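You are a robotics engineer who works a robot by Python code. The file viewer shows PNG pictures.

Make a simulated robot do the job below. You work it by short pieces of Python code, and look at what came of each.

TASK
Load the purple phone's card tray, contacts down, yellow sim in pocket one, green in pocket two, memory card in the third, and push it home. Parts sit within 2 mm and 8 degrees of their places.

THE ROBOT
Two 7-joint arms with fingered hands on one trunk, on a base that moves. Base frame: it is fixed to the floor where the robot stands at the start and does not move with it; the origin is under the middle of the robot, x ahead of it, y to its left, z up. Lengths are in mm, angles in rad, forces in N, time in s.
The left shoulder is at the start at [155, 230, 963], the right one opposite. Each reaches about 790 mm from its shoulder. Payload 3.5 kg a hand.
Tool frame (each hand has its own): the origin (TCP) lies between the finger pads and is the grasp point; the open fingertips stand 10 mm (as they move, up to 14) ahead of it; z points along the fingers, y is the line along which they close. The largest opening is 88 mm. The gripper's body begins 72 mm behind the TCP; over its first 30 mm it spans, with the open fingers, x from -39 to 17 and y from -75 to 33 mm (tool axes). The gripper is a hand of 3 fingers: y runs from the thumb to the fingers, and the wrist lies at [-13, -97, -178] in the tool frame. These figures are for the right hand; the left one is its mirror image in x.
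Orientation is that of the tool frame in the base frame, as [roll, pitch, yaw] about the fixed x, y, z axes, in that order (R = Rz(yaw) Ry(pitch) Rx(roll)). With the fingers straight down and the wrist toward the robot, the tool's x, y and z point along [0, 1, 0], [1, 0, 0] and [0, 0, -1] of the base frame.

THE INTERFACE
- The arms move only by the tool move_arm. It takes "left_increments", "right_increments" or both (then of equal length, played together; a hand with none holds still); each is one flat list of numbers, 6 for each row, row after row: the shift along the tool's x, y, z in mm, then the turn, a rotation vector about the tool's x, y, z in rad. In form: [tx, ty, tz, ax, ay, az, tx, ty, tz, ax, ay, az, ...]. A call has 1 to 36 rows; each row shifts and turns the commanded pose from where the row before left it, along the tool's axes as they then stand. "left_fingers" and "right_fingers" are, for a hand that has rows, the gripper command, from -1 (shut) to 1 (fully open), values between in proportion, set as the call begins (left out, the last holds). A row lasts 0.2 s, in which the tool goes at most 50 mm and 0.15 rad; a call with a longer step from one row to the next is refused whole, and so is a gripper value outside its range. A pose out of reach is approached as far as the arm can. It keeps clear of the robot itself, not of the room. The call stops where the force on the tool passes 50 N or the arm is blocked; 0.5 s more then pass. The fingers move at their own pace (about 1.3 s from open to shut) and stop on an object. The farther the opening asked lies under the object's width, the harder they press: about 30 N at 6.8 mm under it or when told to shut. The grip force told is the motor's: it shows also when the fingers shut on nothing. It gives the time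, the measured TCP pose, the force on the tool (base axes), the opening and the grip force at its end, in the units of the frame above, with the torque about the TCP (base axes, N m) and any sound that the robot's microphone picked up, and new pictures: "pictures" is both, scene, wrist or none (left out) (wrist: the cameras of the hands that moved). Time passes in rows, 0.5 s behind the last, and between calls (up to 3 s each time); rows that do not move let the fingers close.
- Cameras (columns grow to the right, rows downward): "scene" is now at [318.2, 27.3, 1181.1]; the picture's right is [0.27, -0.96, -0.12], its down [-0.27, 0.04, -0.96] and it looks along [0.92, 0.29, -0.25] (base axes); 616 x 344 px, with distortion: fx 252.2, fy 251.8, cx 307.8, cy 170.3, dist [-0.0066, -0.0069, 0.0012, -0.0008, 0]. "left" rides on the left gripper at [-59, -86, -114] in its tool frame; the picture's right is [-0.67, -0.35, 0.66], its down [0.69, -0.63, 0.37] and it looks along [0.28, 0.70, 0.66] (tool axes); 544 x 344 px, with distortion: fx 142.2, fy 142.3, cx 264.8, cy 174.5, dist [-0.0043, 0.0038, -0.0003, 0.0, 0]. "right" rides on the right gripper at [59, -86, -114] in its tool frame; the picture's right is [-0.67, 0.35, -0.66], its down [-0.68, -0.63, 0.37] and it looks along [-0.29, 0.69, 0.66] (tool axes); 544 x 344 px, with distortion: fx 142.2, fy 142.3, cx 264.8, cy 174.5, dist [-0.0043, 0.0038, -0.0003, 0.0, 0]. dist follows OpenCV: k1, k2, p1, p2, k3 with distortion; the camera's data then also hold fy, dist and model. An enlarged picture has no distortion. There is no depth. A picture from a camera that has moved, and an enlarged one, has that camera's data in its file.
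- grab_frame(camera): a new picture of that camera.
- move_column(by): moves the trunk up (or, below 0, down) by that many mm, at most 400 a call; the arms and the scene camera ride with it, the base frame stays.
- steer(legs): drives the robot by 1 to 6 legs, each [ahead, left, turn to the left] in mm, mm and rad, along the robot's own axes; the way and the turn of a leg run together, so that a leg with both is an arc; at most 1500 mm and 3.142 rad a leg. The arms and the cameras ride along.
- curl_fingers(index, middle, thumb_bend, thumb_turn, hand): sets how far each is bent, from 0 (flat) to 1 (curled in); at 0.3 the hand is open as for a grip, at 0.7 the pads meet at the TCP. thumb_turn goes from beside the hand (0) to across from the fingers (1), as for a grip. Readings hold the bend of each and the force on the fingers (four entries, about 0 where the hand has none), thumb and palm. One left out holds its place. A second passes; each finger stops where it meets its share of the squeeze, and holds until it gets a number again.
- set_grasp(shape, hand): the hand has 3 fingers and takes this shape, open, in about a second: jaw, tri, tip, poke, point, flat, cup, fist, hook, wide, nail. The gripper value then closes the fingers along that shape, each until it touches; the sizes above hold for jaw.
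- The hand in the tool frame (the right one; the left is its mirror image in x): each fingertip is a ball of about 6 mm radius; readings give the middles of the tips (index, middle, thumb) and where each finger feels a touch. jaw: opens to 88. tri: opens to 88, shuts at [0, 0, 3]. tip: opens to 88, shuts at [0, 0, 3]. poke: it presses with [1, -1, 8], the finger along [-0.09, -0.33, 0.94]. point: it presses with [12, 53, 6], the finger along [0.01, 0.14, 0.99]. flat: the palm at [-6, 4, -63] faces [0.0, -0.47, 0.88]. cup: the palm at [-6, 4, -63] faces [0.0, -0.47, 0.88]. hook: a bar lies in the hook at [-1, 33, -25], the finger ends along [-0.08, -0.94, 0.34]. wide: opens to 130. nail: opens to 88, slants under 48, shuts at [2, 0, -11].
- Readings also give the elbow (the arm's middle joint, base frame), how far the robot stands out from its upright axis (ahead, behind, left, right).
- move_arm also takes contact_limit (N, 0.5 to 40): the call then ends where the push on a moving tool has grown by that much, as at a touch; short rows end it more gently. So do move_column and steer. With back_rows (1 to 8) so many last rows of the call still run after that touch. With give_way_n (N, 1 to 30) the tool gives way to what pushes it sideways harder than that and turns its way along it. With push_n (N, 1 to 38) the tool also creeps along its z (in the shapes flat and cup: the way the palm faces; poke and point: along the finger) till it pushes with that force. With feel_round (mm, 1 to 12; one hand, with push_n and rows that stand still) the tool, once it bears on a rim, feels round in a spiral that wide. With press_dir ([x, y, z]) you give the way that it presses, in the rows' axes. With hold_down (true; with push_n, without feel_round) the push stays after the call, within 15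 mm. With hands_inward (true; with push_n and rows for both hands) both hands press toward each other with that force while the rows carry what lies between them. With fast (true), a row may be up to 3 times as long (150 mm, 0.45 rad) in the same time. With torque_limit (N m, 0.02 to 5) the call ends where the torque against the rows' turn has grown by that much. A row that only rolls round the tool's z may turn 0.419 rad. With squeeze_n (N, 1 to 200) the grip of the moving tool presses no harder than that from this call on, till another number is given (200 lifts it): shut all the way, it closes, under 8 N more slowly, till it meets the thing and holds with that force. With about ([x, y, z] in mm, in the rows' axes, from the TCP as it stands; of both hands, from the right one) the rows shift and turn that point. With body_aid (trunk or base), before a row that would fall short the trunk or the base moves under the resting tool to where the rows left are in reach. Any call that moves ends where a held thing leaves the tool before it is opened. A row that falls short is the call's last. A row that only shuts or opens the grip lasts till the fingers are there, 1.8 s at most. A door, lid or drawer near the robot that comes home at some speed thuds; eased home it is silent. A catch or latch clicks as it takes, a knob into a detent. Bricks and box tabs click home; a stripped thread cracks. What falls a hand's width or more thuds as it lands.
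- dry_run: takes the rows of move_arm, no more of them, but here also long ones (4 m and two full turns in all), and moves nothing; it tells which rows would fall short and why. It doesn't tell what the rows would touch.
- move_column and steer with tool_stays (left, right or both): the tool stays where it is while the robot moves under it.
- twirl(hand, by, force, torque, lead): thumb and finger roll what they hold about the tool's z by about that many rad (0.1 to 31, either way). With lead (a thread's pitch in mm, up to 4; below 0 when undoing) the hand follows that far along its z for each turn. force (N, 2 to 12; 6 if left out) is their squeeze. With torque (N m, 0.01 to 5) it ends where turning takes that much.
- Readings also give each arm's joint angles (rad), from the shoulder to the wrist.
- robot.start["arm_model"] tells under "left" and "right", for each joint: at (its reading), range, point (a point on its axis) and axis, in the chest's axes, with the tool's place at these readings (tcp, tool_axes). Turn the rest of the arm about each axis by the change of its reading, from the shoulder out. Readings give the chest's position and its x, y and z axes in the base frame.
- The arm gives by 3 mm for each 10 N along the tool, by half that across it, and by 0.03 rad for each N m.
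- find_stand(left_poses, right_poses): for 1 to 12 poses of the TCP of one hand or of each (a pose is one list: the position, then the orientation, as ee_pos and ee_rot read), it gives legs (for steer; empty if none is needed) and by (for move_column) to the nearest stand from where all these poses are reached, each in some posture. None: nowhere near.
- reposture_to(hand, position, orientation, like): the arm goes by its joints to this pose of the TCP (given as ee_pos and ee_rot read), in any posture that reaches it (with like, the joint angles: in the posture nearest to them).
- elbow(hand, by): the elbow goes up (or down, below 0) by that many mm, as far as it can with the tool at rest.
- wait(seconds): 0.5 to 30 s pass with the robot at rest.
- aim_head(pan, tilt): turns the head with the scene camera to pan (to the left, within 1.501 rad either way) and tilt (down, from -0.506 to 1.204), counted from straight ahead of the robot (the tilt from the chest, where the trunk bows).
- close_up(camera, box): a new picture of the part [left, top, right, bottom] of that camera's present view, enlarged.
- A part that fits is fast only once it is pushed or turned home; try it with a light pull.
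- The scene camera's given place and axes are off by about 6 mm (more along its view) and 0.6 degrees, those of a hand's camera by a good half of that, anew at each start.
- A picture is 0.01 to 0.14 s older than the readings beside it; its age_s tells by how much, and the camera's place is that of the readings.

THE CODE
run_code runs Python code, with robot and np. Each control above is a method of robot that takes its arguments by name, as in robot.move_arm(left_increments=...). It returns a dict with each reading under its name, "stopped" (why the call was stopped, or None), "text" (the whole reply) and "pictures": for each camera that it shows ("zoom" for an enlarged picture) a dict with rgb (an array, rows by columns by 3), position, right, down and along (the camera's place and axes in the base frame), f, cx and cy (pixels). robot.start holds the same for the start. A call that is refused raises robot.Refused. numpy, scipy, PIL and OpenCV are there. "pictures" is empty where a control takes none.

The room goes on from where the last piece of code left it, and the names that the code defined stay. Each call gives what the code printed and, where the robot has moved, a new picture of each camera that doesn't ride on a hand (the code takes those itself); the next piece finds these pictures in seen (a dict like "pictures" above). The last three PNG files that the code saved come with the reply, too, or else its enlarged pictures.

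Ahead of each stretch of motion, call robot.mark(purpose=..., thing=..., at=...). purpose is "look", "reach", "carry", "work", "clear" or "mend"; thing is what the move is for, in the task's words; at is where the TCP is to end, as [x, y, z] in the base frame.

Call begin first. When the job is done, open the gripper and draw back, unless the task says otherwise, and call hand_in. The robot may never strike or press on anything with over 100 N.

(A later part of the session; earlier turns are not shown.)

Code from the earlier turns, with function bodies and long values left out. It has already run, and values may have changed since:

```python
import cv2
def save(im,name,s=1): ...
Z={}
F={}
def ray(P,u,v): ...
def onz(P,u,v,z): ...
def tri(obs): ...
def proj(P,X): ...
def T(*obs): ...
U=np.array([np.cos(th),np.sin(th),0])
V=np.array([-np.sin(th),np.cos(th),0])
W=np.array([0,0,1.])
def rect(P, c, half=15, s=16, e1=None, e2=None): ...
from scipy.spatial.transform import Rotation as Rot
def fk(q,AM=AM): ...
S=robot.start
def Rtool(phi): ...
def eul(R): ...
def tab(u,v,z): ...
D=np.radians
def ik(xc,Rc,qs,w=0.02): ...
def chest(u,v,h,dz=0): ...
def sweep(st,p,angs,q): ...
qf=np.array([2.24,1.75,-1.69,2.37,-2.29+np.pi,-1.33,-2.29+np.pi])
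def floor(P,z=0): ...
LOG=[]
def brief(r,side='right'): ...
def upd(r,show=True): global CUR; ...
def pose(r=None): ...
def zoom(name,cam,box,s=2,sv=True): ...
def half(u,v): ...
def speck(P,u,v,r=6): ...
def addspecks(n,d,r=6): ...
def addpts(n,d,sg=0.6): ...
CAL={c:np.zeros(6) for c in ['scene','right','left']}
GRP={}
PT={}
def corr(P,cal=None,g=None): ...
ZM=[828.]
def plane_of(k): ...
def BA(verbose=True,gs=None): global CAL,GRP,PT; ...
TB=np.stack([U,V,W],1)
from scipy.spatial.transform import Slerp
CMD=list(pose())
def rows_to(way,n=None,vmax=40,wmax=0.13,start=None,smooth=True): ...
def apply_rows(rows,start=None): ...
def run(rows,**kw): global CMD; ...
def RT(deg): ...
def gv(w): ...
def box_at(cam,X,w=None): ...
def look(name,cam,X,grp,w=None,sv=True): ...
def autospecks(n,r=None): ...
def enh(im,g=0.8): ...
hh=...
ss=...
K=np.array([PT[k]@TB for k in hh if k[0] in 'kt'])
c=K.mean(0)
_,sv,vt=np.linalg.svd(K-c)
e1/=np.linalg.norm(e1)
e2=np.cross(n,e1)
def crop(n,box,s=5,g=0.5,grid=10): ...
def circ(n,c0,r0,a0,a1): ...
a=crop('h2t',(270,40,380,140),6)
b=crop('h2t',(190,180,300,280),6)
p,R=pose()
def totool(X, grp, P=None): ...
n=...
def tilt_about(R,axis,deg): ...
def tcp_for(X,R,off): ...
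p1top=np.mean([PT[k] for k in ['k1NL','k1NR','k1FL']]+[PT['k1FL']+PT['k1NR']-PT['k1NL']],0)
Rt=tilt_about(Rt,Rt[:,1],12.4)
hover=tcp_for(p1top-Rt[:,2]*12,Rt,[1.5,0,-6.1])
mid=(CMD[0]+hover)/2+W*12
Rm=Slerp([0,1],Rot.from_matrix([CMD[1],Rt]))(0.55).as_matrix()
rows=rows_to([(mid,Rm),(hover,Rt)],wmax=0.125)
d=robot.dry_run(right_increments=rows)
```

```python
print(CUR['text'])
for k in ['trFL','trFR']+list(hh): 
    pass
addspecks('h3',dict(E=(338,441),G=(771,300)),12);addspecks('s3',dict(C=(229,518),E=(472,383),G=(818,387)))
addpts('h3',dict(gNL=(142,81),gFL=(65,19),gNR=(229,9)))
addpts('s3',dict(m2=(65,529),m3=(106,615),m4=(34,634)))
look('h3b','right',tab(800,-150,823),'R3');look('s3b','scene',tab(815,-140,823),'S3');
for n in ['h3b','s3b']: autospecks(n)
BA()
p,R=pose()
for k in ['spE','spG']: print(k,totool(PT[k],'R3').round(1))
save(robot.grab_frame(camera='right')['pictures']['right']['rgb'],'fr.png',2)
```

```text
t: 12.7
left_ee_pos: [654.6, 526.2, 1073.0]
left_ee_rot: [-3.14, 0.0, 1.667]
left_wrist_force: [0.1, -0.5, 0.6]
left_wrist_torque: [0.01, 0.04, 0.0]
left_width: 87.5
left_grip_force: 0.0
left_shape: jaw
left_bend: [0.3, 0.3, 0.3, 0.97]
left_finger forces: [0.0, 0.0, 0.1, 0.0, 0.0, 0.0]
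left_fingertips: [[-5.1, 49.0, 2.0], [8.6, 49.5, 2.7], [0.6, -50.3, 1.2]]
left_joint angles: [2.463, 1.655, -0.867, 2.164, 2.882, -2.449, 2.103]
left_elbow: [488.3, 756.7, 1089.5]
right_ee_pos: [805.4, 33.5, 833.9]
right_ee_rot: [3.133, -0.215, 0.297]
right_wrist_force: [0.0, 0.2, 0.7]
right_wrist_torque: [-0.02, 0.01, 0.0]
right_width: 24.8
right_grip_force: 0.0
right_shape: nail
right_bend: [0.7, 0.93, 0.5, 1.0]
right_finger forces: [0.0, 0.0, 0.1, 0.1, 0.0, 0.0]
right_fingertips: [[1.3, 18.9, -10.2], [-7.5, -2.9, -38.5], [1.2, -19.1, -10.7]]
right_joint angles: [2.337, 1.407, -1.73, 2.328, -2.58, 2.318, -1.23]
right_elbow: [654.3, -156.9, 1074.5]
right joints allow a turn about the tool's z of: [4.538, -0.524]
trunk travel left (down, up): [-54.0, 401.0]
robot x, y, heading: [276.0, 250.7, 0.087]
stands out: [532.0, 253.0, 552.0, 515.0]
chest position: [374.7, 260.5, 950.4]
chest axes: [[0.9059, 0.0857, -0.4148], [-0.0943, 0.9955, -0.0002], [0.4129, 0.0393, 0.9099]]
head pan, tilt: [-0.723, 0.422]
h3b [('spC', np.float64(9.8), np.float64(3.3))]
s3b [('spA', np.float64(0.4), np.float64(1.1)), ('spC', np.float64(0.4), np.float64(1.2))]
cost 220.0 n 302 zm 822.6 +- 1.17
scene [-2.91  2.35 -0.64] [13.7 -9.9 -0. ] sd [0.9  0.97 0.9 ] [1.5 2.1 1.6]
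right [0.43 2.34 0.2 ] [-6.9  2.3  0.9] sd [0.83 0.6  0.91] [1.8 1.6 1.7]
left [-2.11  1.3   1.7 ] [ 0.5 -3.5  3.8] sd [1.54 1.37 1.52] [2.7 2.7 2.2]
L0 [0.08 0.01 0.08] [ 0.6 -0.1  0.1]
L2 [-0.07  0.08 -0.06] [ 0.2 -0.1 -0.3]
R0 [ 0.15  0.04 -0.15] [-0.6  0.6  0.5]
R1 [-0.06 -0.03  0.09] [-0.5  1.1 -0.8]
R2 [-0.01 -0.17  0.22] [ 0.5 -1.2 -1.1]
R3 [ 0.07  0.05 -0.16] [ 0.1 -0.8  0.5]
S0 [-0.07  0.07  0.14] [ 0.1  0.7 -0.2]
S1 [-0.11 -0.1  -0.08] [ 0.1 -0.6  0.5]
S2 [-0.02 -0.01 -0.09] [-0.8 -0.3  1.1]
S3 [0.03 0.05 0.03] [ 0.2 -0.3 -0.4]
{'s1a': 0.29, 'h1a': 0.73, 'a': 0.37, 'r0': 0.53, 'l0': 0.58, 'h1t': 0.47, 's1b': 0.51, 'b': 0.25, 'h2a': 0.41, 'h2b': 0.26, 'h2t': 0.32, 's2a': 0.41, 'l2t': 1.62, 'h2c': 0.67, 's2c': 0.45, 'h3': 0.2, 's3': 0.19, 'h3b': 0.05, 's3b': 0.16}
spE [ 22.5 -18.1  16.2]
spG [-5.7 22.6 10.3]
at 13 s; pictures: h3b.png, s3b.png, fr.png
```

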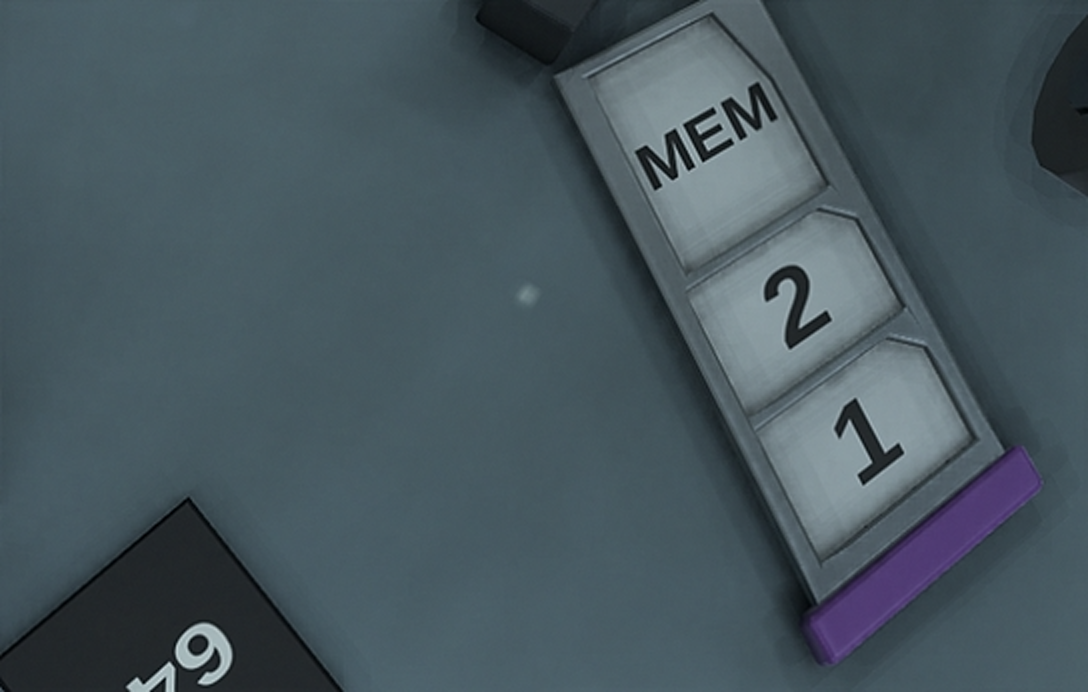

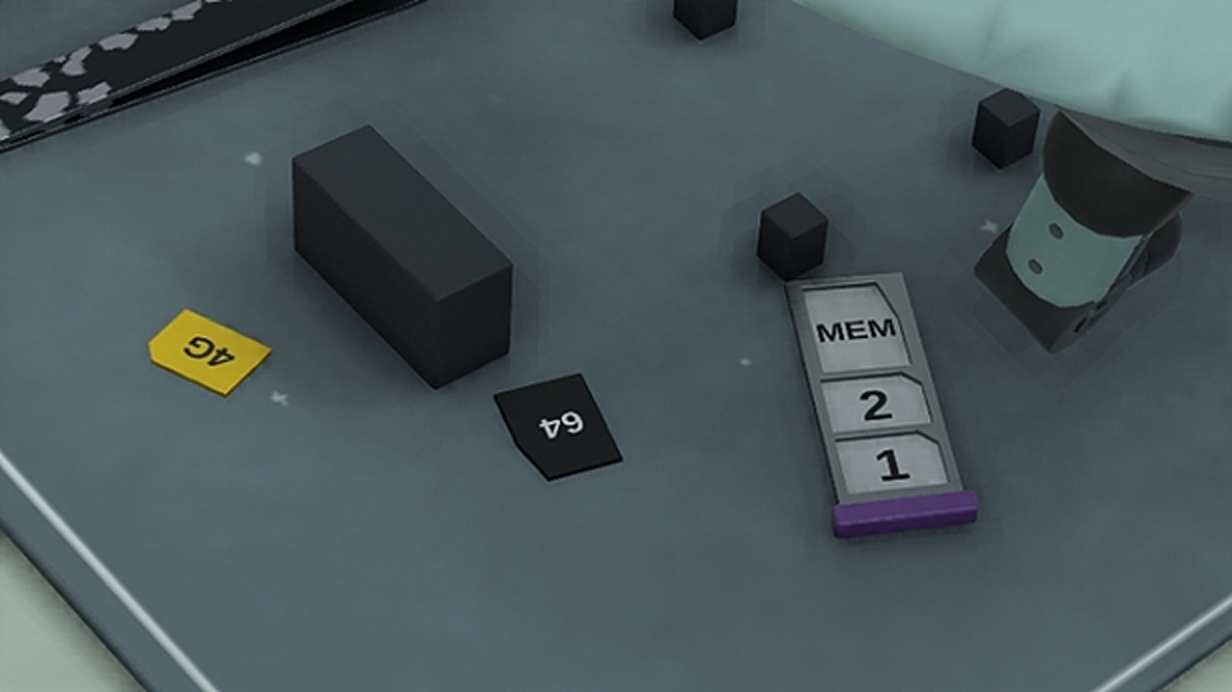

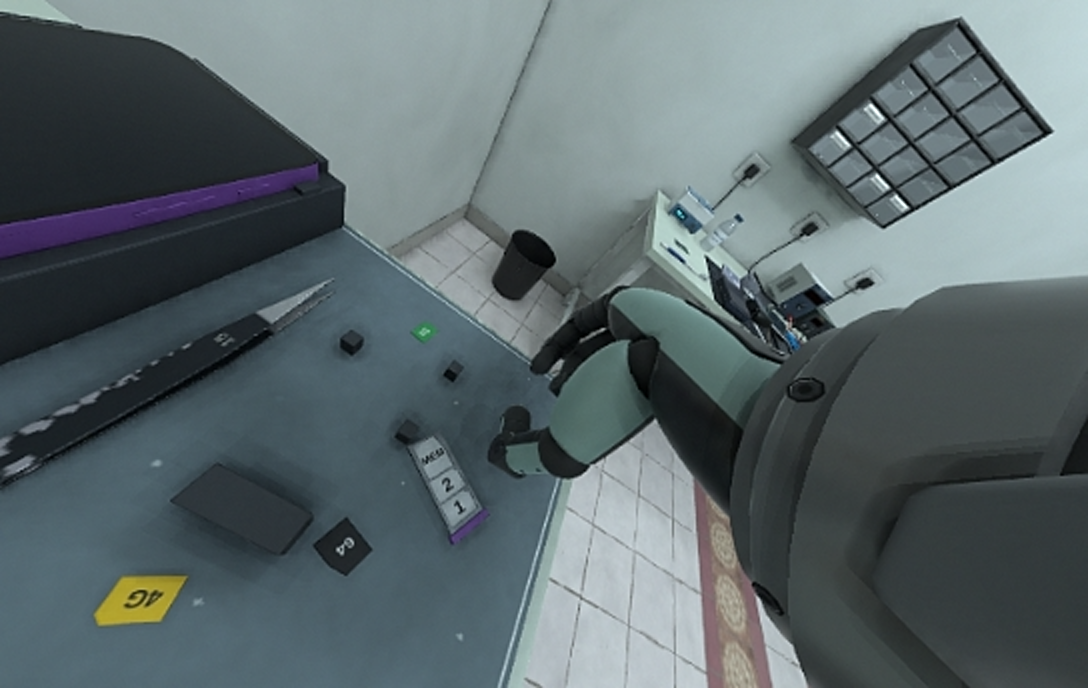

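```python
look('h3c','right',tab(792,-163,824),'R3',w=100,sv=False);look('s3c','scene',tab(792,-163,824),'S3',w=70,sv=False)
for n in ['h3c','s3c']: autospecks(n)
c=tab(792,-163,824.0)
a=rect(corr(Z['h3c']),c,half=(26,22),s=16);b=rect(corr(Z['s3c']),c,half=(26,22),s=16)
save(np.hstack([a,b]),'rect.png');save(Z['h3c']['rgb'],'h3c.png',2);save(Z['s3c']['rgb'],'s3c.png',2)
```

```text
h3c [('spC', np.float64(-0.0), np.float64(0.1))]
s3c [('spC', np.float64(-0.2), np.float64(0.6))]
at 13 s; pictures: rect.png, h3c.png, s3c.png
```

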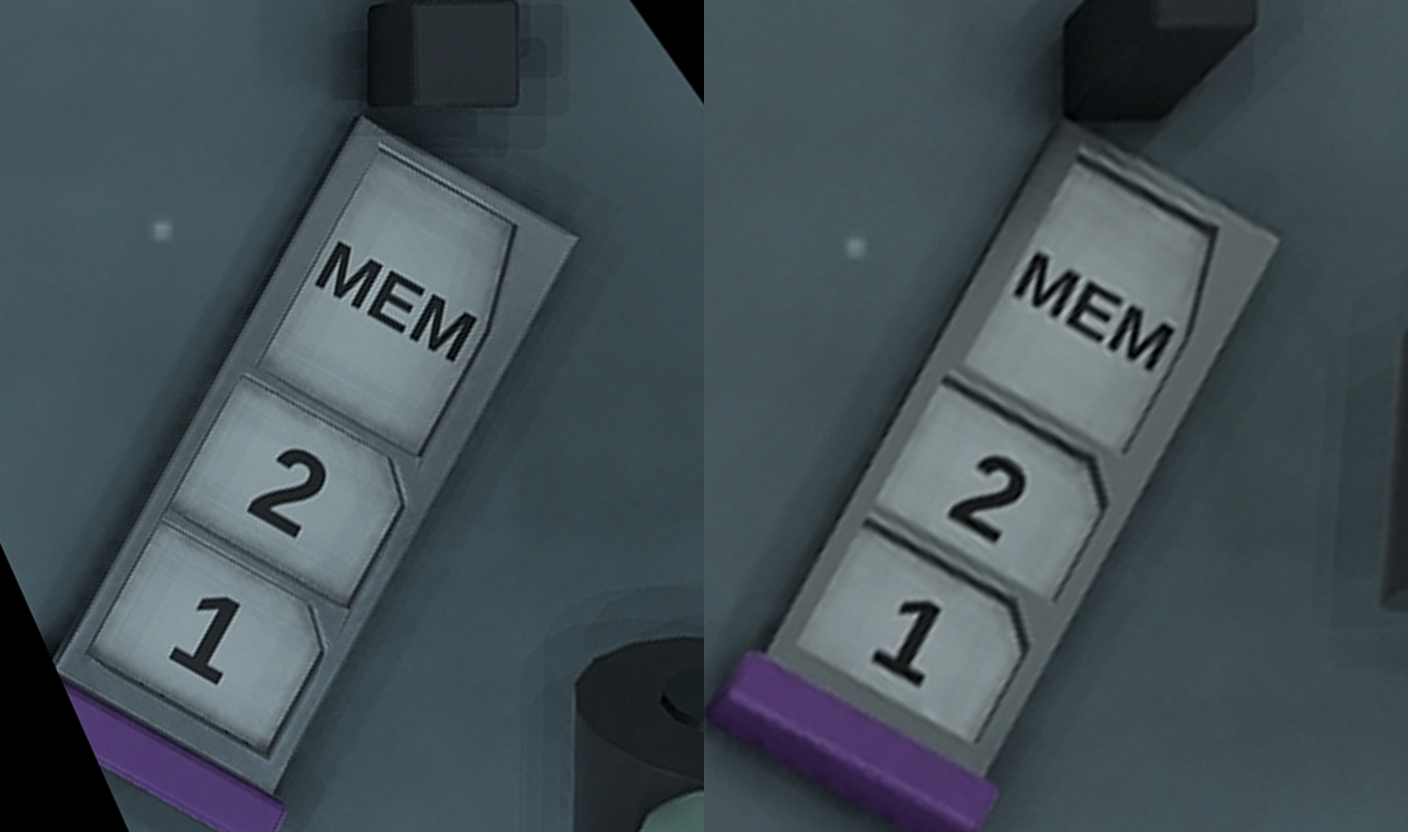

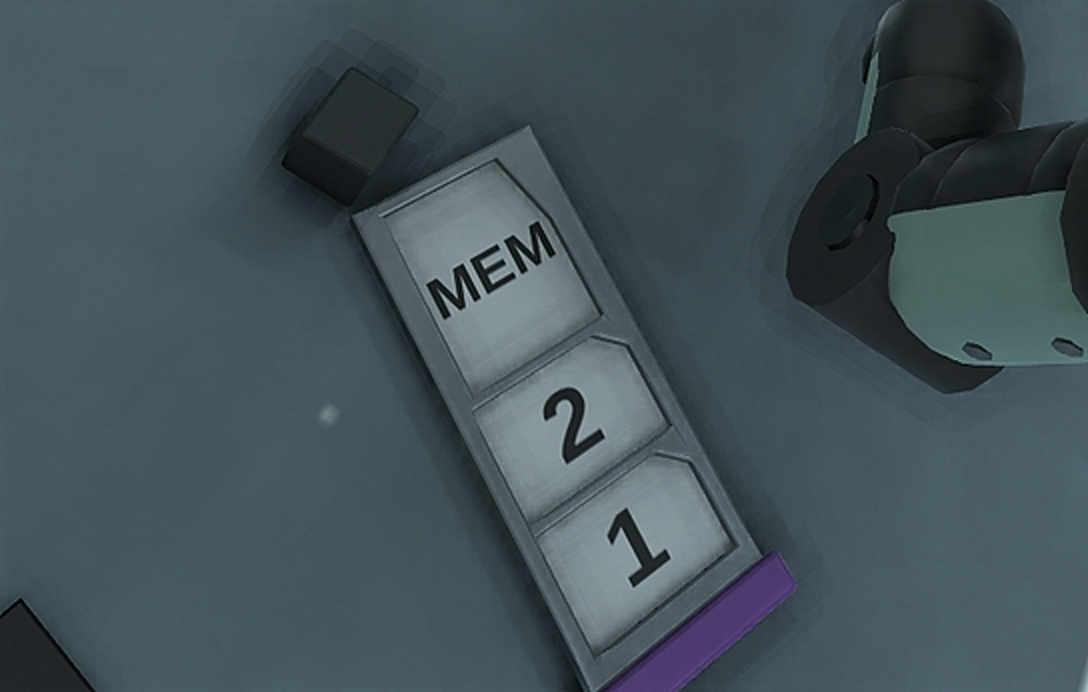

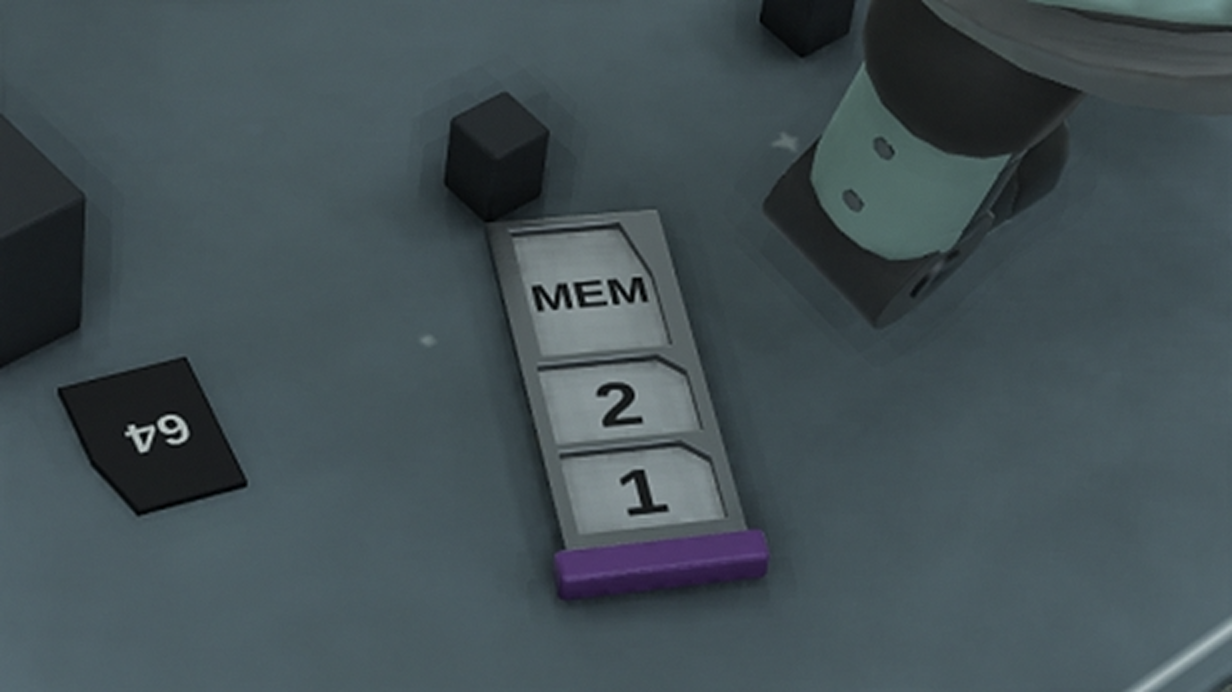

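```python
cpN=np.array(CUR['chest position']);caN=np.array(CUR['chest axes']).T
def sweep2(p,angs,q):
    out=[]
    for a in angs:
        q,e=ik(caN.T@(p-cpN),caN.T@RT(a),q);out.append((a,q.copy(),e,cpN+caN@fk(q)[2][3]))
    return out
for a,q,e,el in sweep2(tab(795,-165,830),range(-90,-320,-10),np.array(CUR['right_joint angles']))[::2]: print(a,q.round(2),round(e,1),(el@TB).round())
print()
for a,q,e,el in sweep2(tab(795,-165,830),list(range(0,101,10))+list(range(100,-130,-10)),qf)[::2]: print(a,q.round(2),round(e,1),(el@TB).round())
p=tab(795,-165,860)
for end in [-180,-240,-299]:
    way=[(p,RT(a)) for a in np.linspace(-90,end,8)]
    print(end,robot.dry_run(right_increments=rows_to(way))['text'])
```

```text
-90 [ 2.39  1.15 -1.8   2.1  -2.36  2.32 -1.31] 0.0 [ 634. -300. 1088.]
-110 [ 2.43  1.08 -1.88  1.95 -2.19  2.35 -1.1 ] 0.0 [ 645. -283. 1096.]
-130 [ 2.43  1.05 -1.92  1.82 -2.02  2.37 -0.89] 0.0 [ 653. -275. 1095.]
-150 [ 2.4   1.04 -1.94  1.7  -1.86  2.38 -0.66] 0.0 [ 656. -276. 1089.]
-170 [ 2.36  1.07 -1.91  1.61 -1.71  2.35 -0.39] 0.0 [ 654. -286. 1078.]
-190 [ 2.29  1.13 -1.85  1.57 -1.55  2.27 -0.06] 0.0 [ 645. -303. 1065.]
-210 [ 2.22  1.22 -1.76  1.58 -1.39  2.11  0.32] 0.0 [ 629. -324. 1052.]
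-230 [ 2.16  1.32 -1.69  1.63 -1.25  1.9   0.72] 0.0 [ 606. -345. 1043.]
-250 [ 2.12  1.43 -1.64  1.73 -1.14  1.64  1.11] 0.0 [ 577. -363. 1039.]
-270 [ 2.1   1.54 -1.62  1.85 -1.09  1.37  1.52] 0.0 [ 546. -377. 1038.]
-290 [ 2.11  1.64 -1.62  1.99 -1.15  1.12  1.99] 0.0 [ 517. -386. 1039.]
-310 [ 2.14  1.72 -1.64  2.13 -1.36  0.94  2.54] 0.0 [ 495. -390. 1042.]

0 [ 2.27  1.68 -1.71  2.39  1.58 -1.22  1.46] 0.0 [ 504. -384. 1053.]
20 [ 2.21  1.74 -1.68  2.32  1.74 -0.98  0.85] 0.0 [ 487. -390. 1046.]
40 [ 2.14  1.74 -1.63  2.2   2.09 -0.91  0.2 ] 0.0 [ 489. -391. 1042.]
60 [ 2.05  1.68 -1.55  2.06  2.45 -1.03 -0.33] 0.0 [ 505. -389. 1036.]
80 [ 1.9   1.59 -1.38  1.92  2.69 -1.3  -0.63] 0.0 [ 532. -387. 1021.]
100 [ 1.7   1.45 -1.09  1.78  2.83 -1.68 -0.73] 0.0 [ 565. -381.  987.]
90 [ 1.51  1.45 -0.85  1.84  2.7  -1.63 -0.54] 0.0 [ 553. -388.  966.]
70 [ 1.4   1.54 -0.75  1.97  2.49 -1.38 -0.29] 0.0 [ 524. -397.  970.]
50 [ 1.38  1.64 -0.75  2.12  2.23 -1.18  0.07] 0.0 [ 501. -401.  985.]
30 [ 1.4   1.68 -0.77  2.24  1.93 -1.13  0.6 ] 0.0 [ 491. -401.  995.]
10 [ 1.45  1.65 -0.79  2.34  1.73 -1.33  1.19] 0.0 [ 501. -400.  993.]
-10 [ 1.54  1.55 -0.84  2.4   1.71 -1.69  1.77] 0.0 [ 531. -393.  986.]
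-30 [ 1.72  1.44 -1.    2.39  1.85 -2.05  2.34] 0.0 [ 567. -379.  992.]
-50 [ 2.1   1.37 -1.43  2.34  2.02 -2.18  2.82] 0.0 [ 594. -354. 1039.]
-70 [ 2.7   1.15 -2.16  2.22  2.11 -1.81  2.99] 0.0 [ 603. -285. 1143.]
-90 [ 2.95  0.83 -2.54  2.07  2.36 -1.49  2.99] 0.0 [ 609. -192. 1200.]
-110 [ 2.87  0.77 -2.56  1.82  2.68 -1.64  2.99] 42.0 [ 630. -184. 1186.]
-180 every row is in reach
right fingertips at the last pose, as now bent (base frame): [[788.0, 75.0, 873.0], [807.0, 90.0, 902.0], [825.0, 86.0, 874.0]]
-240 every row is in reach
right fingertips at the last pose, as now bent (base frame): [[792.0, 94.0, 872.0], [814.0, 86.0, 902.0], [820.0, 68.0, 874.0]]
-299 every row is in reach
right fingertips at the last pose, as now bent (base frame): [[809.0, 101.0, 872.0], [814.0, 77.0, 902.0], [802.0, 63.0, 874.0]]
at 13 s; pictures: scene
```

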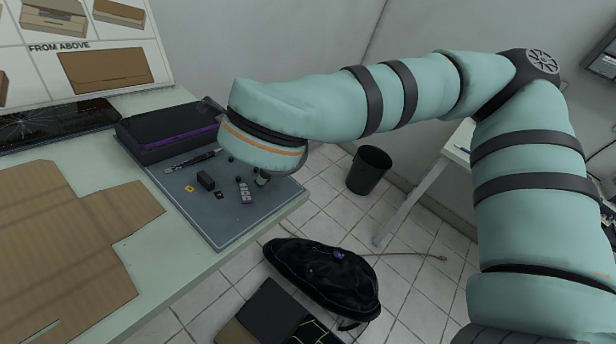

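```python
for n in ['h2t','h2c','h3','h3b','h3c']: 
    P=Z[n];p,R=P['tcp'];print(n,P['position'],((P['position']-p)@R).round(2),P['age_s'])
g=robot.grab_frame(camera='right');print(g['text'],g['taken'])
for L in LOG: print(L['t'],L['chest position'],L['chest axes'][0],L['left_ee_pos'])
def unrect(c,half,s,x,y): return np.asarray(c)+U*(half[0]-(y+.5)/s)+V*(half[1]-(x+.5)/s)
c=tab(792,-163,824.0)
meas=dict(FL=(363,116),FR=(579,237),MFL=(380,143),MFR=(518,225),MNR=(421,457),MNL=(257,368),b2FL=(245,374),b2NR=(351,608),b2NL=(169,508),b1FL=(164,519),b1NR=(272,755),b1NL=(87,654),RN=(275,792),LN=(57,667))
Pm={k:unrect(c,(26,22),16,*v)@TB for k,v in meas.items()}
e1=(Pm['FR']-Pm['RN']+Pm['FL']-Pm['LN']);e1/=np.linalg.norm(e1);e2=np.array([-e1[1],e1[0],0]);o=(Pm['RN']+Pm['LN'])/2
print('yaw',np.degrees(np.arctan2(e1[1],e1[0])),o)
for k,v in Pm.items(): print(k,((v-o)@np.stack([e1,e2],1)).round(2))
```

```text
h2t [ 730.1  163.  1048.5] [  58.63  -85.33 -113.71] 0.019
h2c [ 730.1  163.  1048.5] [  58.63  -85.33 -113.71] 0.019
h3 [812.6 127.2 958.5] [  60.1   -86.5  -115.16] 0.046
h3b [812.6 127.2 958.5] [  60.1   -86.5  -115.16] 0.046
h3c [812.6 127.2 958.5] [  60.1   -86.5  -115.16] 0.046
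taken 
6.0 [373.9, 262.4, 952.8] [0.9073, 0.0857, -0.4117] [654.5, 526.4, 1073.0]
8.6 [373.9, 262.2, 952.8] [0.9073, 0.0858, -0.4116] [654.6, 526.2, 1073.1]
12.7 [374.7, 260.5, 950.4] [0.9059, 0.0857, -0.4148] [654.6, 526.2, 1073.0]
yaw -28.878364176560222 [ 772.375   -151.40625  824.     ]
FL [39.52  7.74]
FR [39.42 -7.74]
MFL [38.56  5.99]
MFR [38.24 -4.04]
MNR [22.61 -5.73]
MNL [22.53  5.93]
b2FL [21.84  6.41]
b2NR [12.23 -6.46]
b2NL [12.21  6.52]
b1FL [11.46  6.46]
b1NR [ 1.8  -6.57]
b1NL [1.75 6.6 ]
RN [-0.13 -7.85]
LN [0.13 7.85]
at 13 s; pictures: none, as the robot has not moved
```

```python
def camA(P):
    A=np.stack([P['right'],P['down'],P['along']],1);uu,_,vv=np.linalg.svd(A);return uu@vv
for nm,P,(p,R) in [('start',F['right'],pose(S)),('h1',Z['h1a'],Z['h1a']['tcp']),('h2',Z['h2a'],Z['h2a']['tcp']),('h3',Z['h3'],Z['h3']['tcp'])]:
    M=R.T@camA(P)
    if nm=='start': M0=M
    print(nm,((P['position']-p)@R).round(2),(1000*Rot.from_matrix(M@M0.T).as_rotvec()).round(1))
r=upd(robot.wait(seconds=0.5));p,R=pose()
print('meas-cmd (tab)',((p-CMD[0])@TB).round(2),(Rot.from_matrix(R@CMD[1].T).as_rotvec()@TB*1000).round(1),r['chest position'])
P=robot.grab_frame(camera='right')['pictures']['right'];print(P['position'],((P['position']-p)@R).round(2),(1000*Rot.from_matrix(R.T@camA(P)@M0.T).as_rotvec()).round(1))
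```

```text
start [  57.8   -84.57 -115.32] [0. 0. 0.]
h1 [  58.73  -85.89 -114.57] [-1.6 -3.6 -2.2]
h2 [  58.63  -85.33 -113.71] [ 2.  -0.3 -1.2]
h3 [  60.1   -86.5  -115.16] [ 1.  -2.4 -2.3]
t 13.2 stopped None
ee_pos [805.3, 33.5, 834.0]; ee_rot [3.133, -0.215, 0.299]; wrist_force [-0.7, -0.1, 0.3]; wrist_torque [0.01, 0.02, -0.01]; width 24.8; grip_force 0.1; finger forces [0.0, 0.0, 0.0, 0.0, 0.0, 0.1]; fingertips [[1.3, 18.9, -10.2], [-7.5, -2.9, -38.5], [1.2, -19.1, -10.7]]; joint angles [2.337, 1.407, -1.73, 2.33, -2.58, 2.318, -1.23]; elbow [654.3, -156.9, 1074.5]
meas-cmd (tab) [-2.39 -2.2   2.11] [-8.4  1.5  0.6] [374.7, 260.5, 950.4]
[812.4 127.2 958.6] [  60.18  -86.47 -115.14] [ 0.5 -2.4 -0.7]
at 13 s; pictures: scene
```

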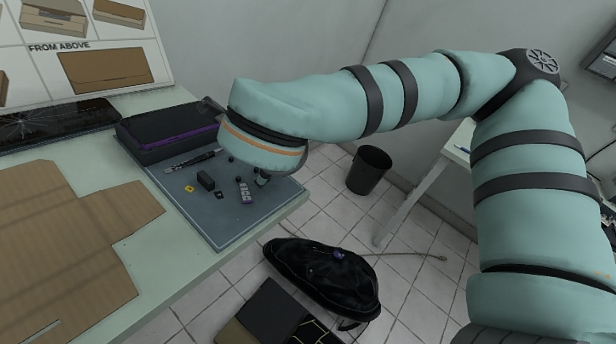

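```python
def rebase():
    global CMD
    CMD=list(pose())
def spline_way(ctrl,R0,R1,m=12,rot=None):
    """Bezier through control points, turn blended evenly"""
    from math import comb
    C=np.array(ctrl);n=len(C)-1;out=[]
    for t in np.linspace(0,1,m+1)[1:]:
        p=sum(comb(n,i)*t**i*(1-t)**(n-i)*C[i] for i in range(n+1))
        R=rot(t) if rot else Slerp([0,1],Rot.from_matrix([R0,R1]))(t).as_matrix()
        out.append((p,R))
    return out
def rows_ease(way,n,start=None):
    p0,R0=CMD if start is None else start
    ps=np.array([p0]+[w[0] for w in way]);Rs=Rot.from_matrix(np.array([R0]+[w[1] for w in way]));s=np.linspace(0,1,len(ps));sl=Slerp(s,Rs)
    k=np.arange(n)+.5;ramp=max(2,min(5,n//3))
    wv=np.minimum(1,np.minimum(k/(ramp*0.6),(n-k)/ramp));t=np.clip(np.cumsum(wv)/wv.sum(),0,1)
    out=[];p,R=p0,R0
    for ti in t:
        pn=np.array([np.interp(ti,s,ps[:,j]) for j in range(3)]);Rn=sl(ti).as_matrix()
        out+=list(R.T@(pn-p))+list(Rot.from_matrix(R.T@Rn).as_rotvec());p,R=pn,Rn
    a=np.reshape(out,(-1,6));print('rows',n,'max step',np.linalg.norm(a[:,:3],axis=1).max().round(1),np.linalg.norm(a[:,3:],axis=1).max().round(3))
    return [float(x) for x in out]
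for k in hh: pass
yel=(PT['y1']+PT['y3'])/2;print(yel@TB)
rebase()
Ry=RT(20.5)
end=tcp_for(np.r_[yel[:2],0],Ry,[1.4,0,0]);end[2]=848
way=spline_way([CMD[0],CMD[0]+W*45,end+W*30,end],CMD[1],Ry)
rows=rows_ease(way,19)
d=robot.dry_run(right_increments=rows);print(d['text'])
if d['text'].startswith('every row'):
    robot.mark(purpose='reach',thing='yellow sim',at=[float(end[0]),float(end[1]),819.])
    run(rows,right_fingers=gv(21))
    p,R=pose()
    look('h4','right',yel+W*12,'R4');look('s4','scene',yel+W*12-V*15,'S4');
```

```text
[ 842.55520857 -100.46691962  823.05788791]
rows 19 max step 12.7 0.13
every row is in reach
right fingertips at the last pose, as now bent (base frame): [[849.0, 172.0, 859.0], [838.0, 151.0, 888.0], [819.0, 148.0, 860.0]]
t 17.3 stopped None
ee_pos [835.2, 159.2, 849.8]; ee_rot [-3.141, -0.004, 2.233]; wrist_force [-0.7, 0.2, 0.7]; wrist_torque [0.01, 0.01, 0.01]; width 20.8; grip_force 0.2; finger forces [0.0, 0.1, 0.0, 0.0, 0.0, 0.0]; fingertips [[1.5, 16.4, -9.8], [-8.5, -2.9, -40.1], [2.3, -16.7, -11.5]]; joint angles [2.171, 1.461, -1.527, 2.185, -1.991, 1.1, -2.679]; elbow [650.6, -173.9, 1053.9]
["right joints allow a turn about the tool's z of: [6.283, -0.175]"]
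meas-cmd (tab) [1.21 1.14 1.8 ] rot mrad [ 3.5  2.  -2.6] TCP tab [ 844.26 -100.64  849.8 ]
at 17 s; pictures: scene, h4.png, s4.png
```

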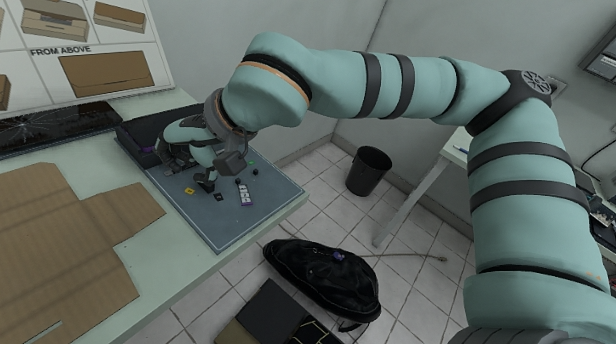

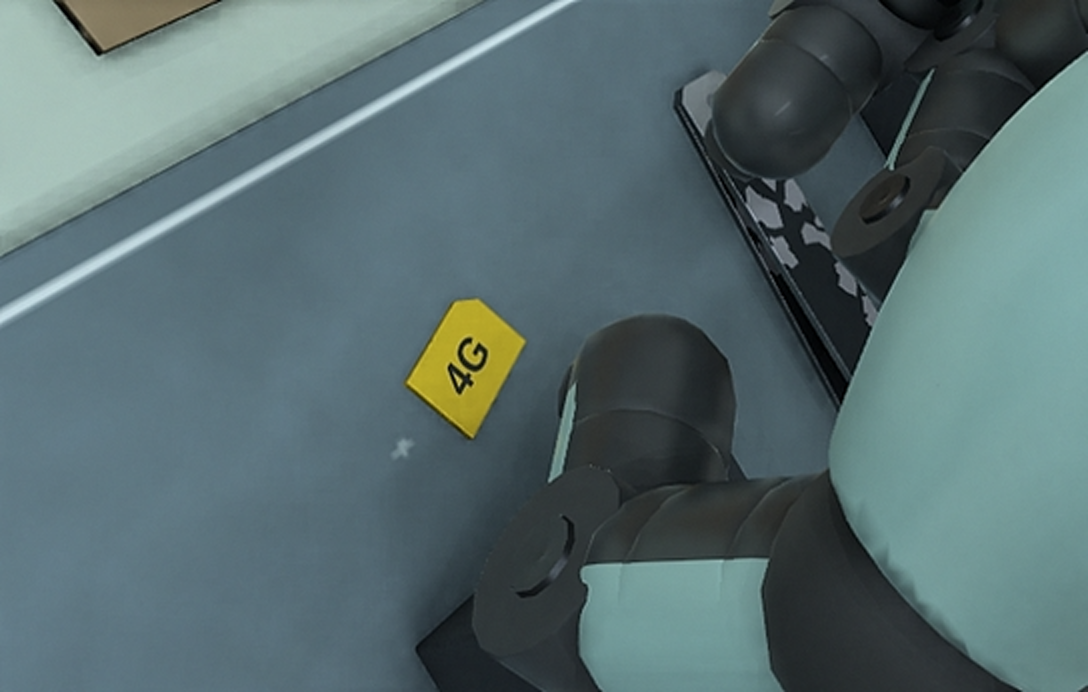

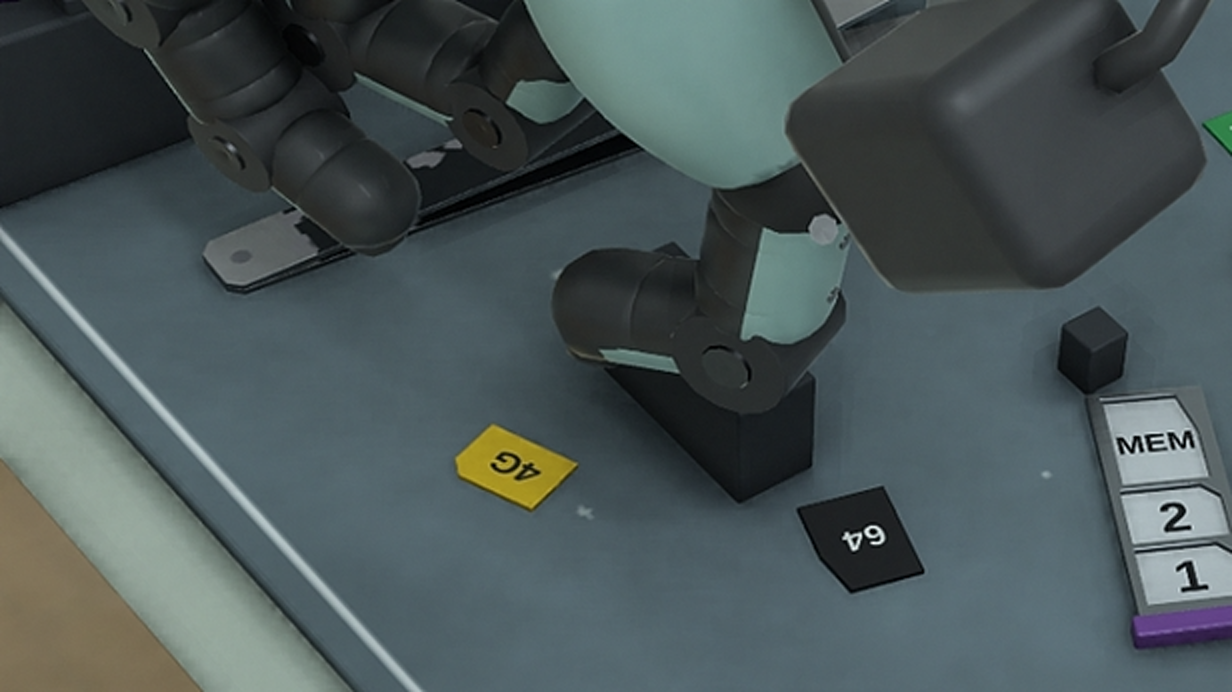

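```python
addspecks('h4',dict(B=(402,448)),10);addspecks('s4',dict(B=(585,512),C=(1046,474)))
addpts('h4',dict(y1=(525,340),y2=(471,435),y3=(408,381)))
addpts('s4',dict(y1=(493,425),y2=(578,465),y3=(532,508),hole=(241,256),m2=(883,487),m3=(924,571),m4=(852,590),m1=(797,507)))
look('h4b','right',tab(800,-150,823),'R4',sv=False);autospecks('h4b');look('h4c','right',tab(770,-130,823),'R4',sv=False);autospecks('h4c')
BA(False);print(ZM,CAL,GRP['R4'],GRP['S4'])
def tips(sn,hn,L,grp):
    out={}
    for k,s_,h_ in L:
        x,e=tri([(corr(Z[sn]),*half(*s_)),(corr(Z[hn]),*half(*h_))]);out[k]=x;print(k,totool(x,grp).round(2),e,(x@TB).round(2))
    return out
tp=tips('s4','h4',[('idx',(367,199),(775,116)),('thb',(610,303),(653,397)),('idxJ',(226,153),(775,-10)),('thbJ',(728,367),(544,555))][:2]+[('thbJ',(728,367),(544,555))],'R4')
for k in ['y1','y2','y3','bNL','bFL']: print(k,totool(PT[k],'R4').round(2))
print('yel',totool((PT['y1']+PT['y3'])/2,'R4').round(2))
save(Z['h4b']['rgb'],'h4b.png',2)
```

```text
h4b [('spC', np.float64(-2.9), np.float64(-10.9))]
h4c [('spC', np.float64(-2.6), np.float64(-11.1)), ('spF', np.float64(0.6), np.float64(-15.7))]
[np.float64(822.4457152438536)] {'scene': array([-2.86316918,  2.56094231, -0.99275824,  0.01388617, -0.01094478, -0.0002075 ]), 'right': array([ 0.37906376,  2.46256722, -0.32381105, -0.00650905,  0.00207616,  0.00097493]), 'left': array([-2.27798021,  1.81364154,  1.55856803,  0.00031688, -0.00369081,  0.00352659])} [-0.18728036 -0.5270397   0.5067474  -0.00071849 -0.00008971 -0.00118348] [ 0.11365012 -0.03146545 -0.09027132  0.00005407 -0.0001897   0.00038636]
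idx [ 2.34 16.61 -9.77] [0.04, 0.04] [858.67 -93.36 860.07]
thb [  1.66 -15.43 -10.38] [0.02, 0.02] [ 828.85 -105.11  860.71]
thbJ [  7.01 -34.66 -15.8 ] [0.17, 0.17] [ 808.97 -106.77  866.17]
y1 [-2.66  5.46 27.4 ]
y2 [-2.74 -6.66 27.41]
y3 [ 5.94 -6.79 27.28]
bNL [ -8.   -26.43  10.81]
bFL [-18.55   1.7   11.49]
yel [ 1.64 -0.67 27.34]
at 17 s; pictures: h4b.png
```

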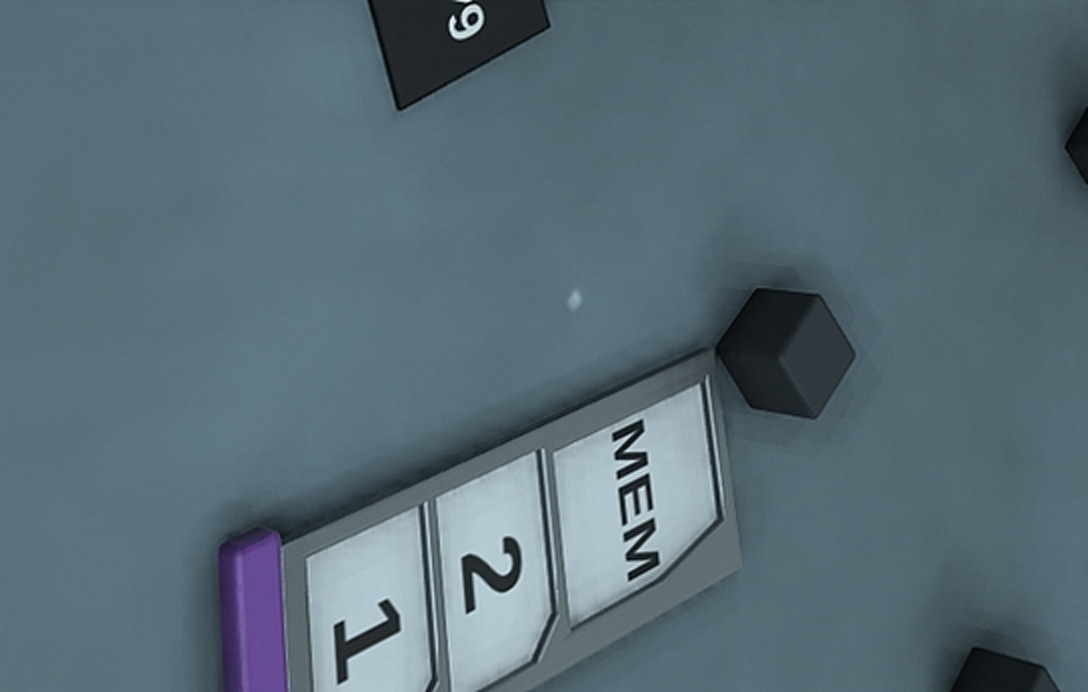

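```python
rebase()
def level(R):
    return Rtool(np.arctan2(R[1,1],R[0,1]))
p,R=CMD
end=p+R@np.array([-0.5,-1.3,27.0])
rows=rows_ease([(p+R@np.array([-0.4,-1.0,13.5]),level(R)),(end,level(R))],6)
run(rows)
look('h5','right',yel+W*4,'R5');look('s5','scene',yel+W*4,'S5');
```

```text
rows 6 max step 6.1 0.002
t 18.7 stopped None
ee_pos [836.0, 158.6, 823.2]; ee_rot [-3.141, -0.004, 2.233]; wrist_force [-0.3, 0.0, 0.9]; wrist_torque [-0.01, 0.01, 0.0]; width 20.8; grip_force 0.0; finger forces [0.0, 0.0, 0.1, 0.0, 0.0, 0.0]; fingertips [[1.5, 16.4, -9.8], [-8.5, -2.9, -40.1], [2.3, -16.7, -11.5]]; joint angles [2.112, 1.45, -1.545, 2.208, -2.07, 1.054, -2.615]; elbow [652.0, -175.6, 1047.5]
["right joints allow a turn about the tool's z of: [6.283, -0.175]"]
meas-cmd (tab) [1.68 0.01 0.4 ] rot mrad [ 3.5  1.9 -0. ] TCP tab [ 844.84 -101.45  823.2 ]
at 19 s; pictures: scene, h5.png, s5.png
```

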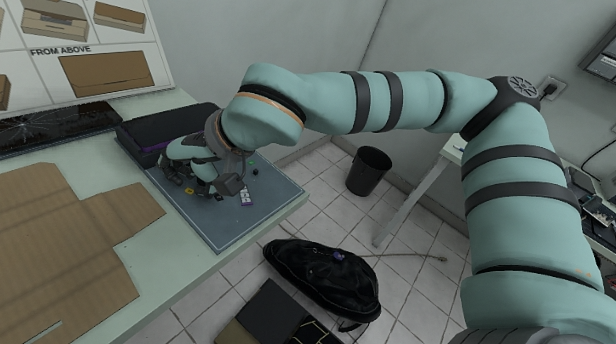

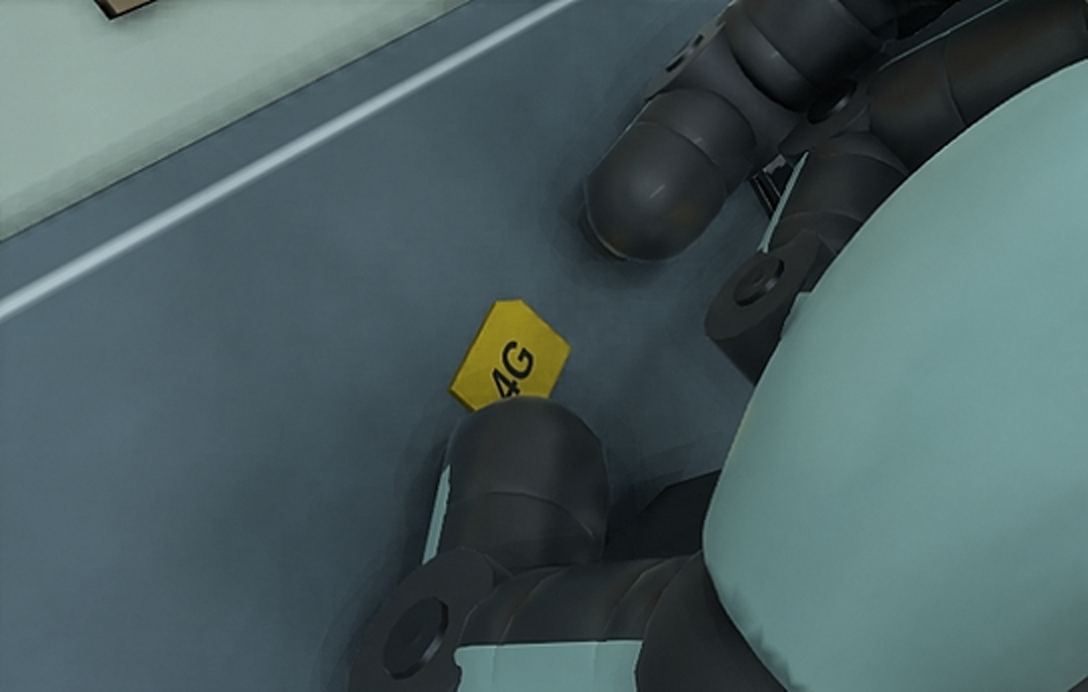

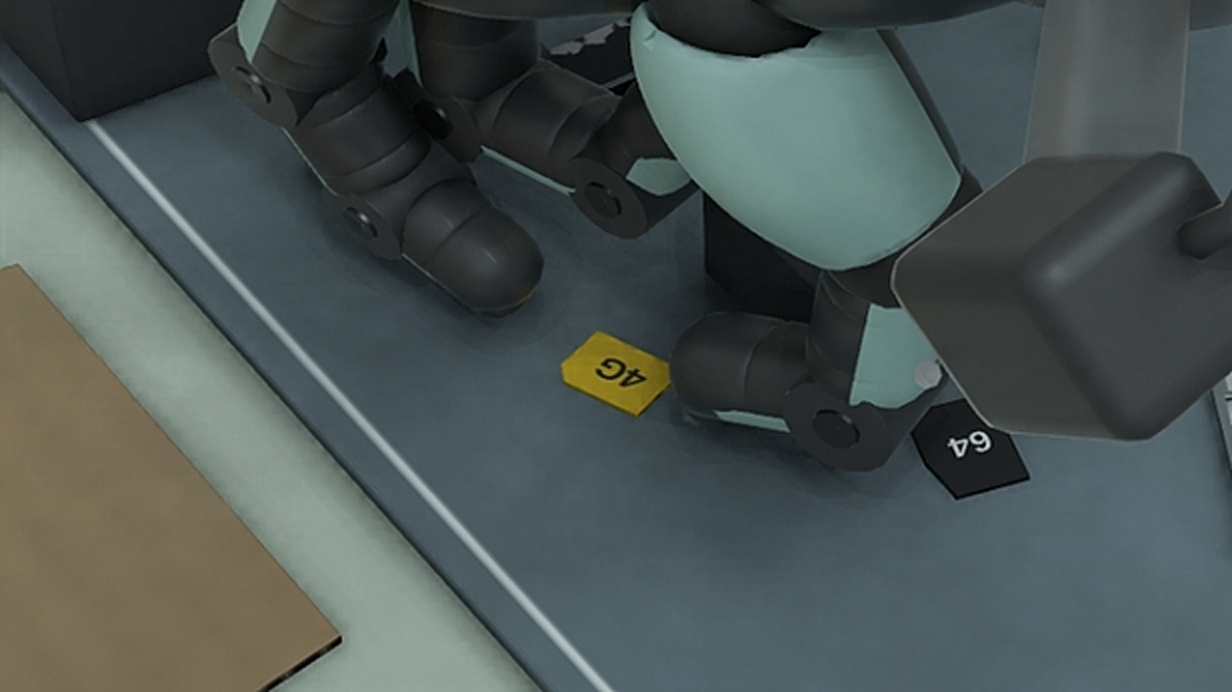

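```python
addpts('h5',dict(y1=(571,349),y3=(450,391)))
addpts('s5',dict(y1=(598,332),y3=(638,413),m3=(1030,476),m4=(958,497),crL=(84,122)))
look('h5b','right',tab(800,-150,823),'R5',sv=False);autospecks('h5b');look('h5c','right',tab(770,-130,823),'R5',sv=False);autospecks('h5c')
BA(False);print(GRP['R5'],GRP['S5'])
tp=tips('s5','h5',[('idx',(492,261),(648,199)),('thb',(724,366),(526,479)),('thbJ',(836,428),(415,636))],'R5')
for k in ['y1','y2','y3','bNL','bFL']: print(k,totool(PT[k],'R5').round(2))
print('yel',totool((PT['y1']+PT['y3'])/2,'R5').round(2))
```

```text
h5b [('spC', np.float64(0.4), np.float64(9.0))]
h5c [('spF', np.float64(1.1), np.float64(13.8))]
[-0.0300502   0.80223109  0.43997662  0.00116682 -0.00044231 -0.00068034] [-0.13868228  0.00173478  0.13031322  0.00024613 -0.0003852   0.0004842 ]
idx [ 1.33 15.34 -8.89] [0.12, 0.12] [859.06 -94.11 832.59]
thb [  0.8  -16.94  -9.24] [0.11, 0.11] [ 828.98 -105.81  832.93]
thbJ [  6.94 -36.82 -16.01] [0.01, 0.01] [ 808.21 -106.99  839.72]
y1 [-3.1   4.12  0.97]
y2 [-3.14 -8.04  0.92]
y3 [ 5.49 -8.15  0.9 ]
bNL [ -8.36 -27.79 -15.72]
bFL [-18.94   0.35 -15.  ]
yel [ 1.19 -2.02  0.93]
at 19 s; pictures: 087_zoom.png, 089_zoom.png
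```

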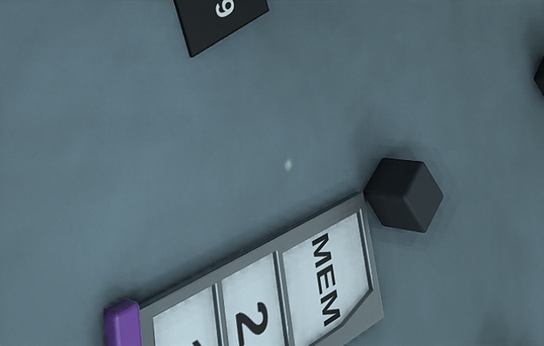

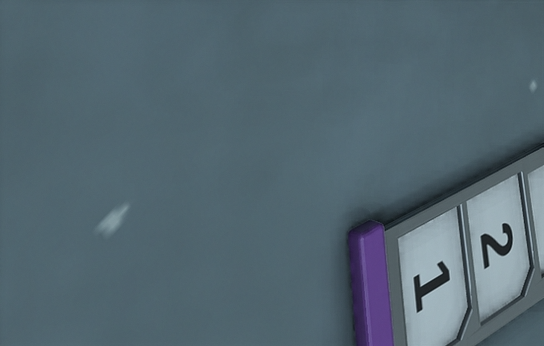

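```python
offs=[];Ms=[]
for n in ['h1a','h2a','h3','h4','h5']:
    Q=corr(Z[n]);p,R=Q['tcp'];offs.append((Q['position']-p)@R);Ms.append(R.T@camA(Q))
OFF=np.mean(offs,0);MC=Rot.from_matrix(np.array(Ms)).mean().as_matrix();print(OFF,np.std(offs,0))
def vispose(n):
    Q=corr(Z[n]);R=camA(Q)@MC.T;return Q['position']-R@OFF,R
def totool(X,grp):
    n=[n for n in Z if Z[n].get('grp')==grp][0];p,R=vispose(n);return (np.asarray(X)-p)@R
rebase()
run([0,-0.8,0,0,0,0]+[0.]*6*5,push_n=3)
rebase()
run([0.]*6*6,right_fingers=-1,squeeze_n=5,push_n=3)
look('h6','right',yel+W*4,'R6',w=60);look('s6','scene',yel+W*4,'S6',w=60);
```

```text
[  57.3189935   -87.31748863 -113.60689286] [0.61132117 0.60517716 0.50478863]
t 20.2 stopped None
ee_pos [834.3, 158.4, 818.9]; ee_rot [-3.141, -0.005, 2.231]; wrist_force [1.9, -0.1, 3.6]; wrist_torque [0.07, -0.03, -0.03]; width 21.2; grip_force 0.2; finger forces [3.5, 0.0, 0.0, 0.1, 0.1, 0.1]; fingertips [[1.8, 15.8, -11.4], [-8.5, -2.9, -40.1], [2.3, -16.7, -11.5]]; joint angles [2.098, 1.45, -1.548, 2.215, -2.089, 1.044, -2.601]; elbow [654.9, -174.4, 1042.2]
["right joints allow a turn about the tool's z of: [6.283, -0.175]"]
meas-cmd (tab) [-0.93  0.6  -4.3 ] rot mrad [ 0.9  0.3 -2. ] TCP tab [ 843.16 -101.13  818.9 ]
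t 22.1 stopped None
ee_pos [833.9, 157.9, 818.4]; ee_rot [-3.14, -0.005, 2.231]; wrist_force [-0.8, -0.4, 1.2]; wrist_torque [-0.01, -0.01, 0.01]; width 2.0; grip_force 4.9; finger forces [1.5, 0.0, 0.0, 0.0, 1.5, 0.0]; fingertips [[3.8, 2.6, -12.2], [-6.6, -3.1, -46.8], [2.1, -9.7, -12.6]]; joint angles [2.098, 1.45, -1.548, 2.217, -2.087, 1.045, -2.601]; elbow [654.9, -174.4, 1042.2]
["right joints allow a turn about the tool's z of: [6.283, -0.175]"]
meas-cmd (tab) [-0.53 -0.36 -0.5 ] rot mrad [-0.3  0.9  0. ] TCP tab [ 842.63 -101.49  818.4 ]
at 22 s; pictures: scene, h6.png, s6.png
```

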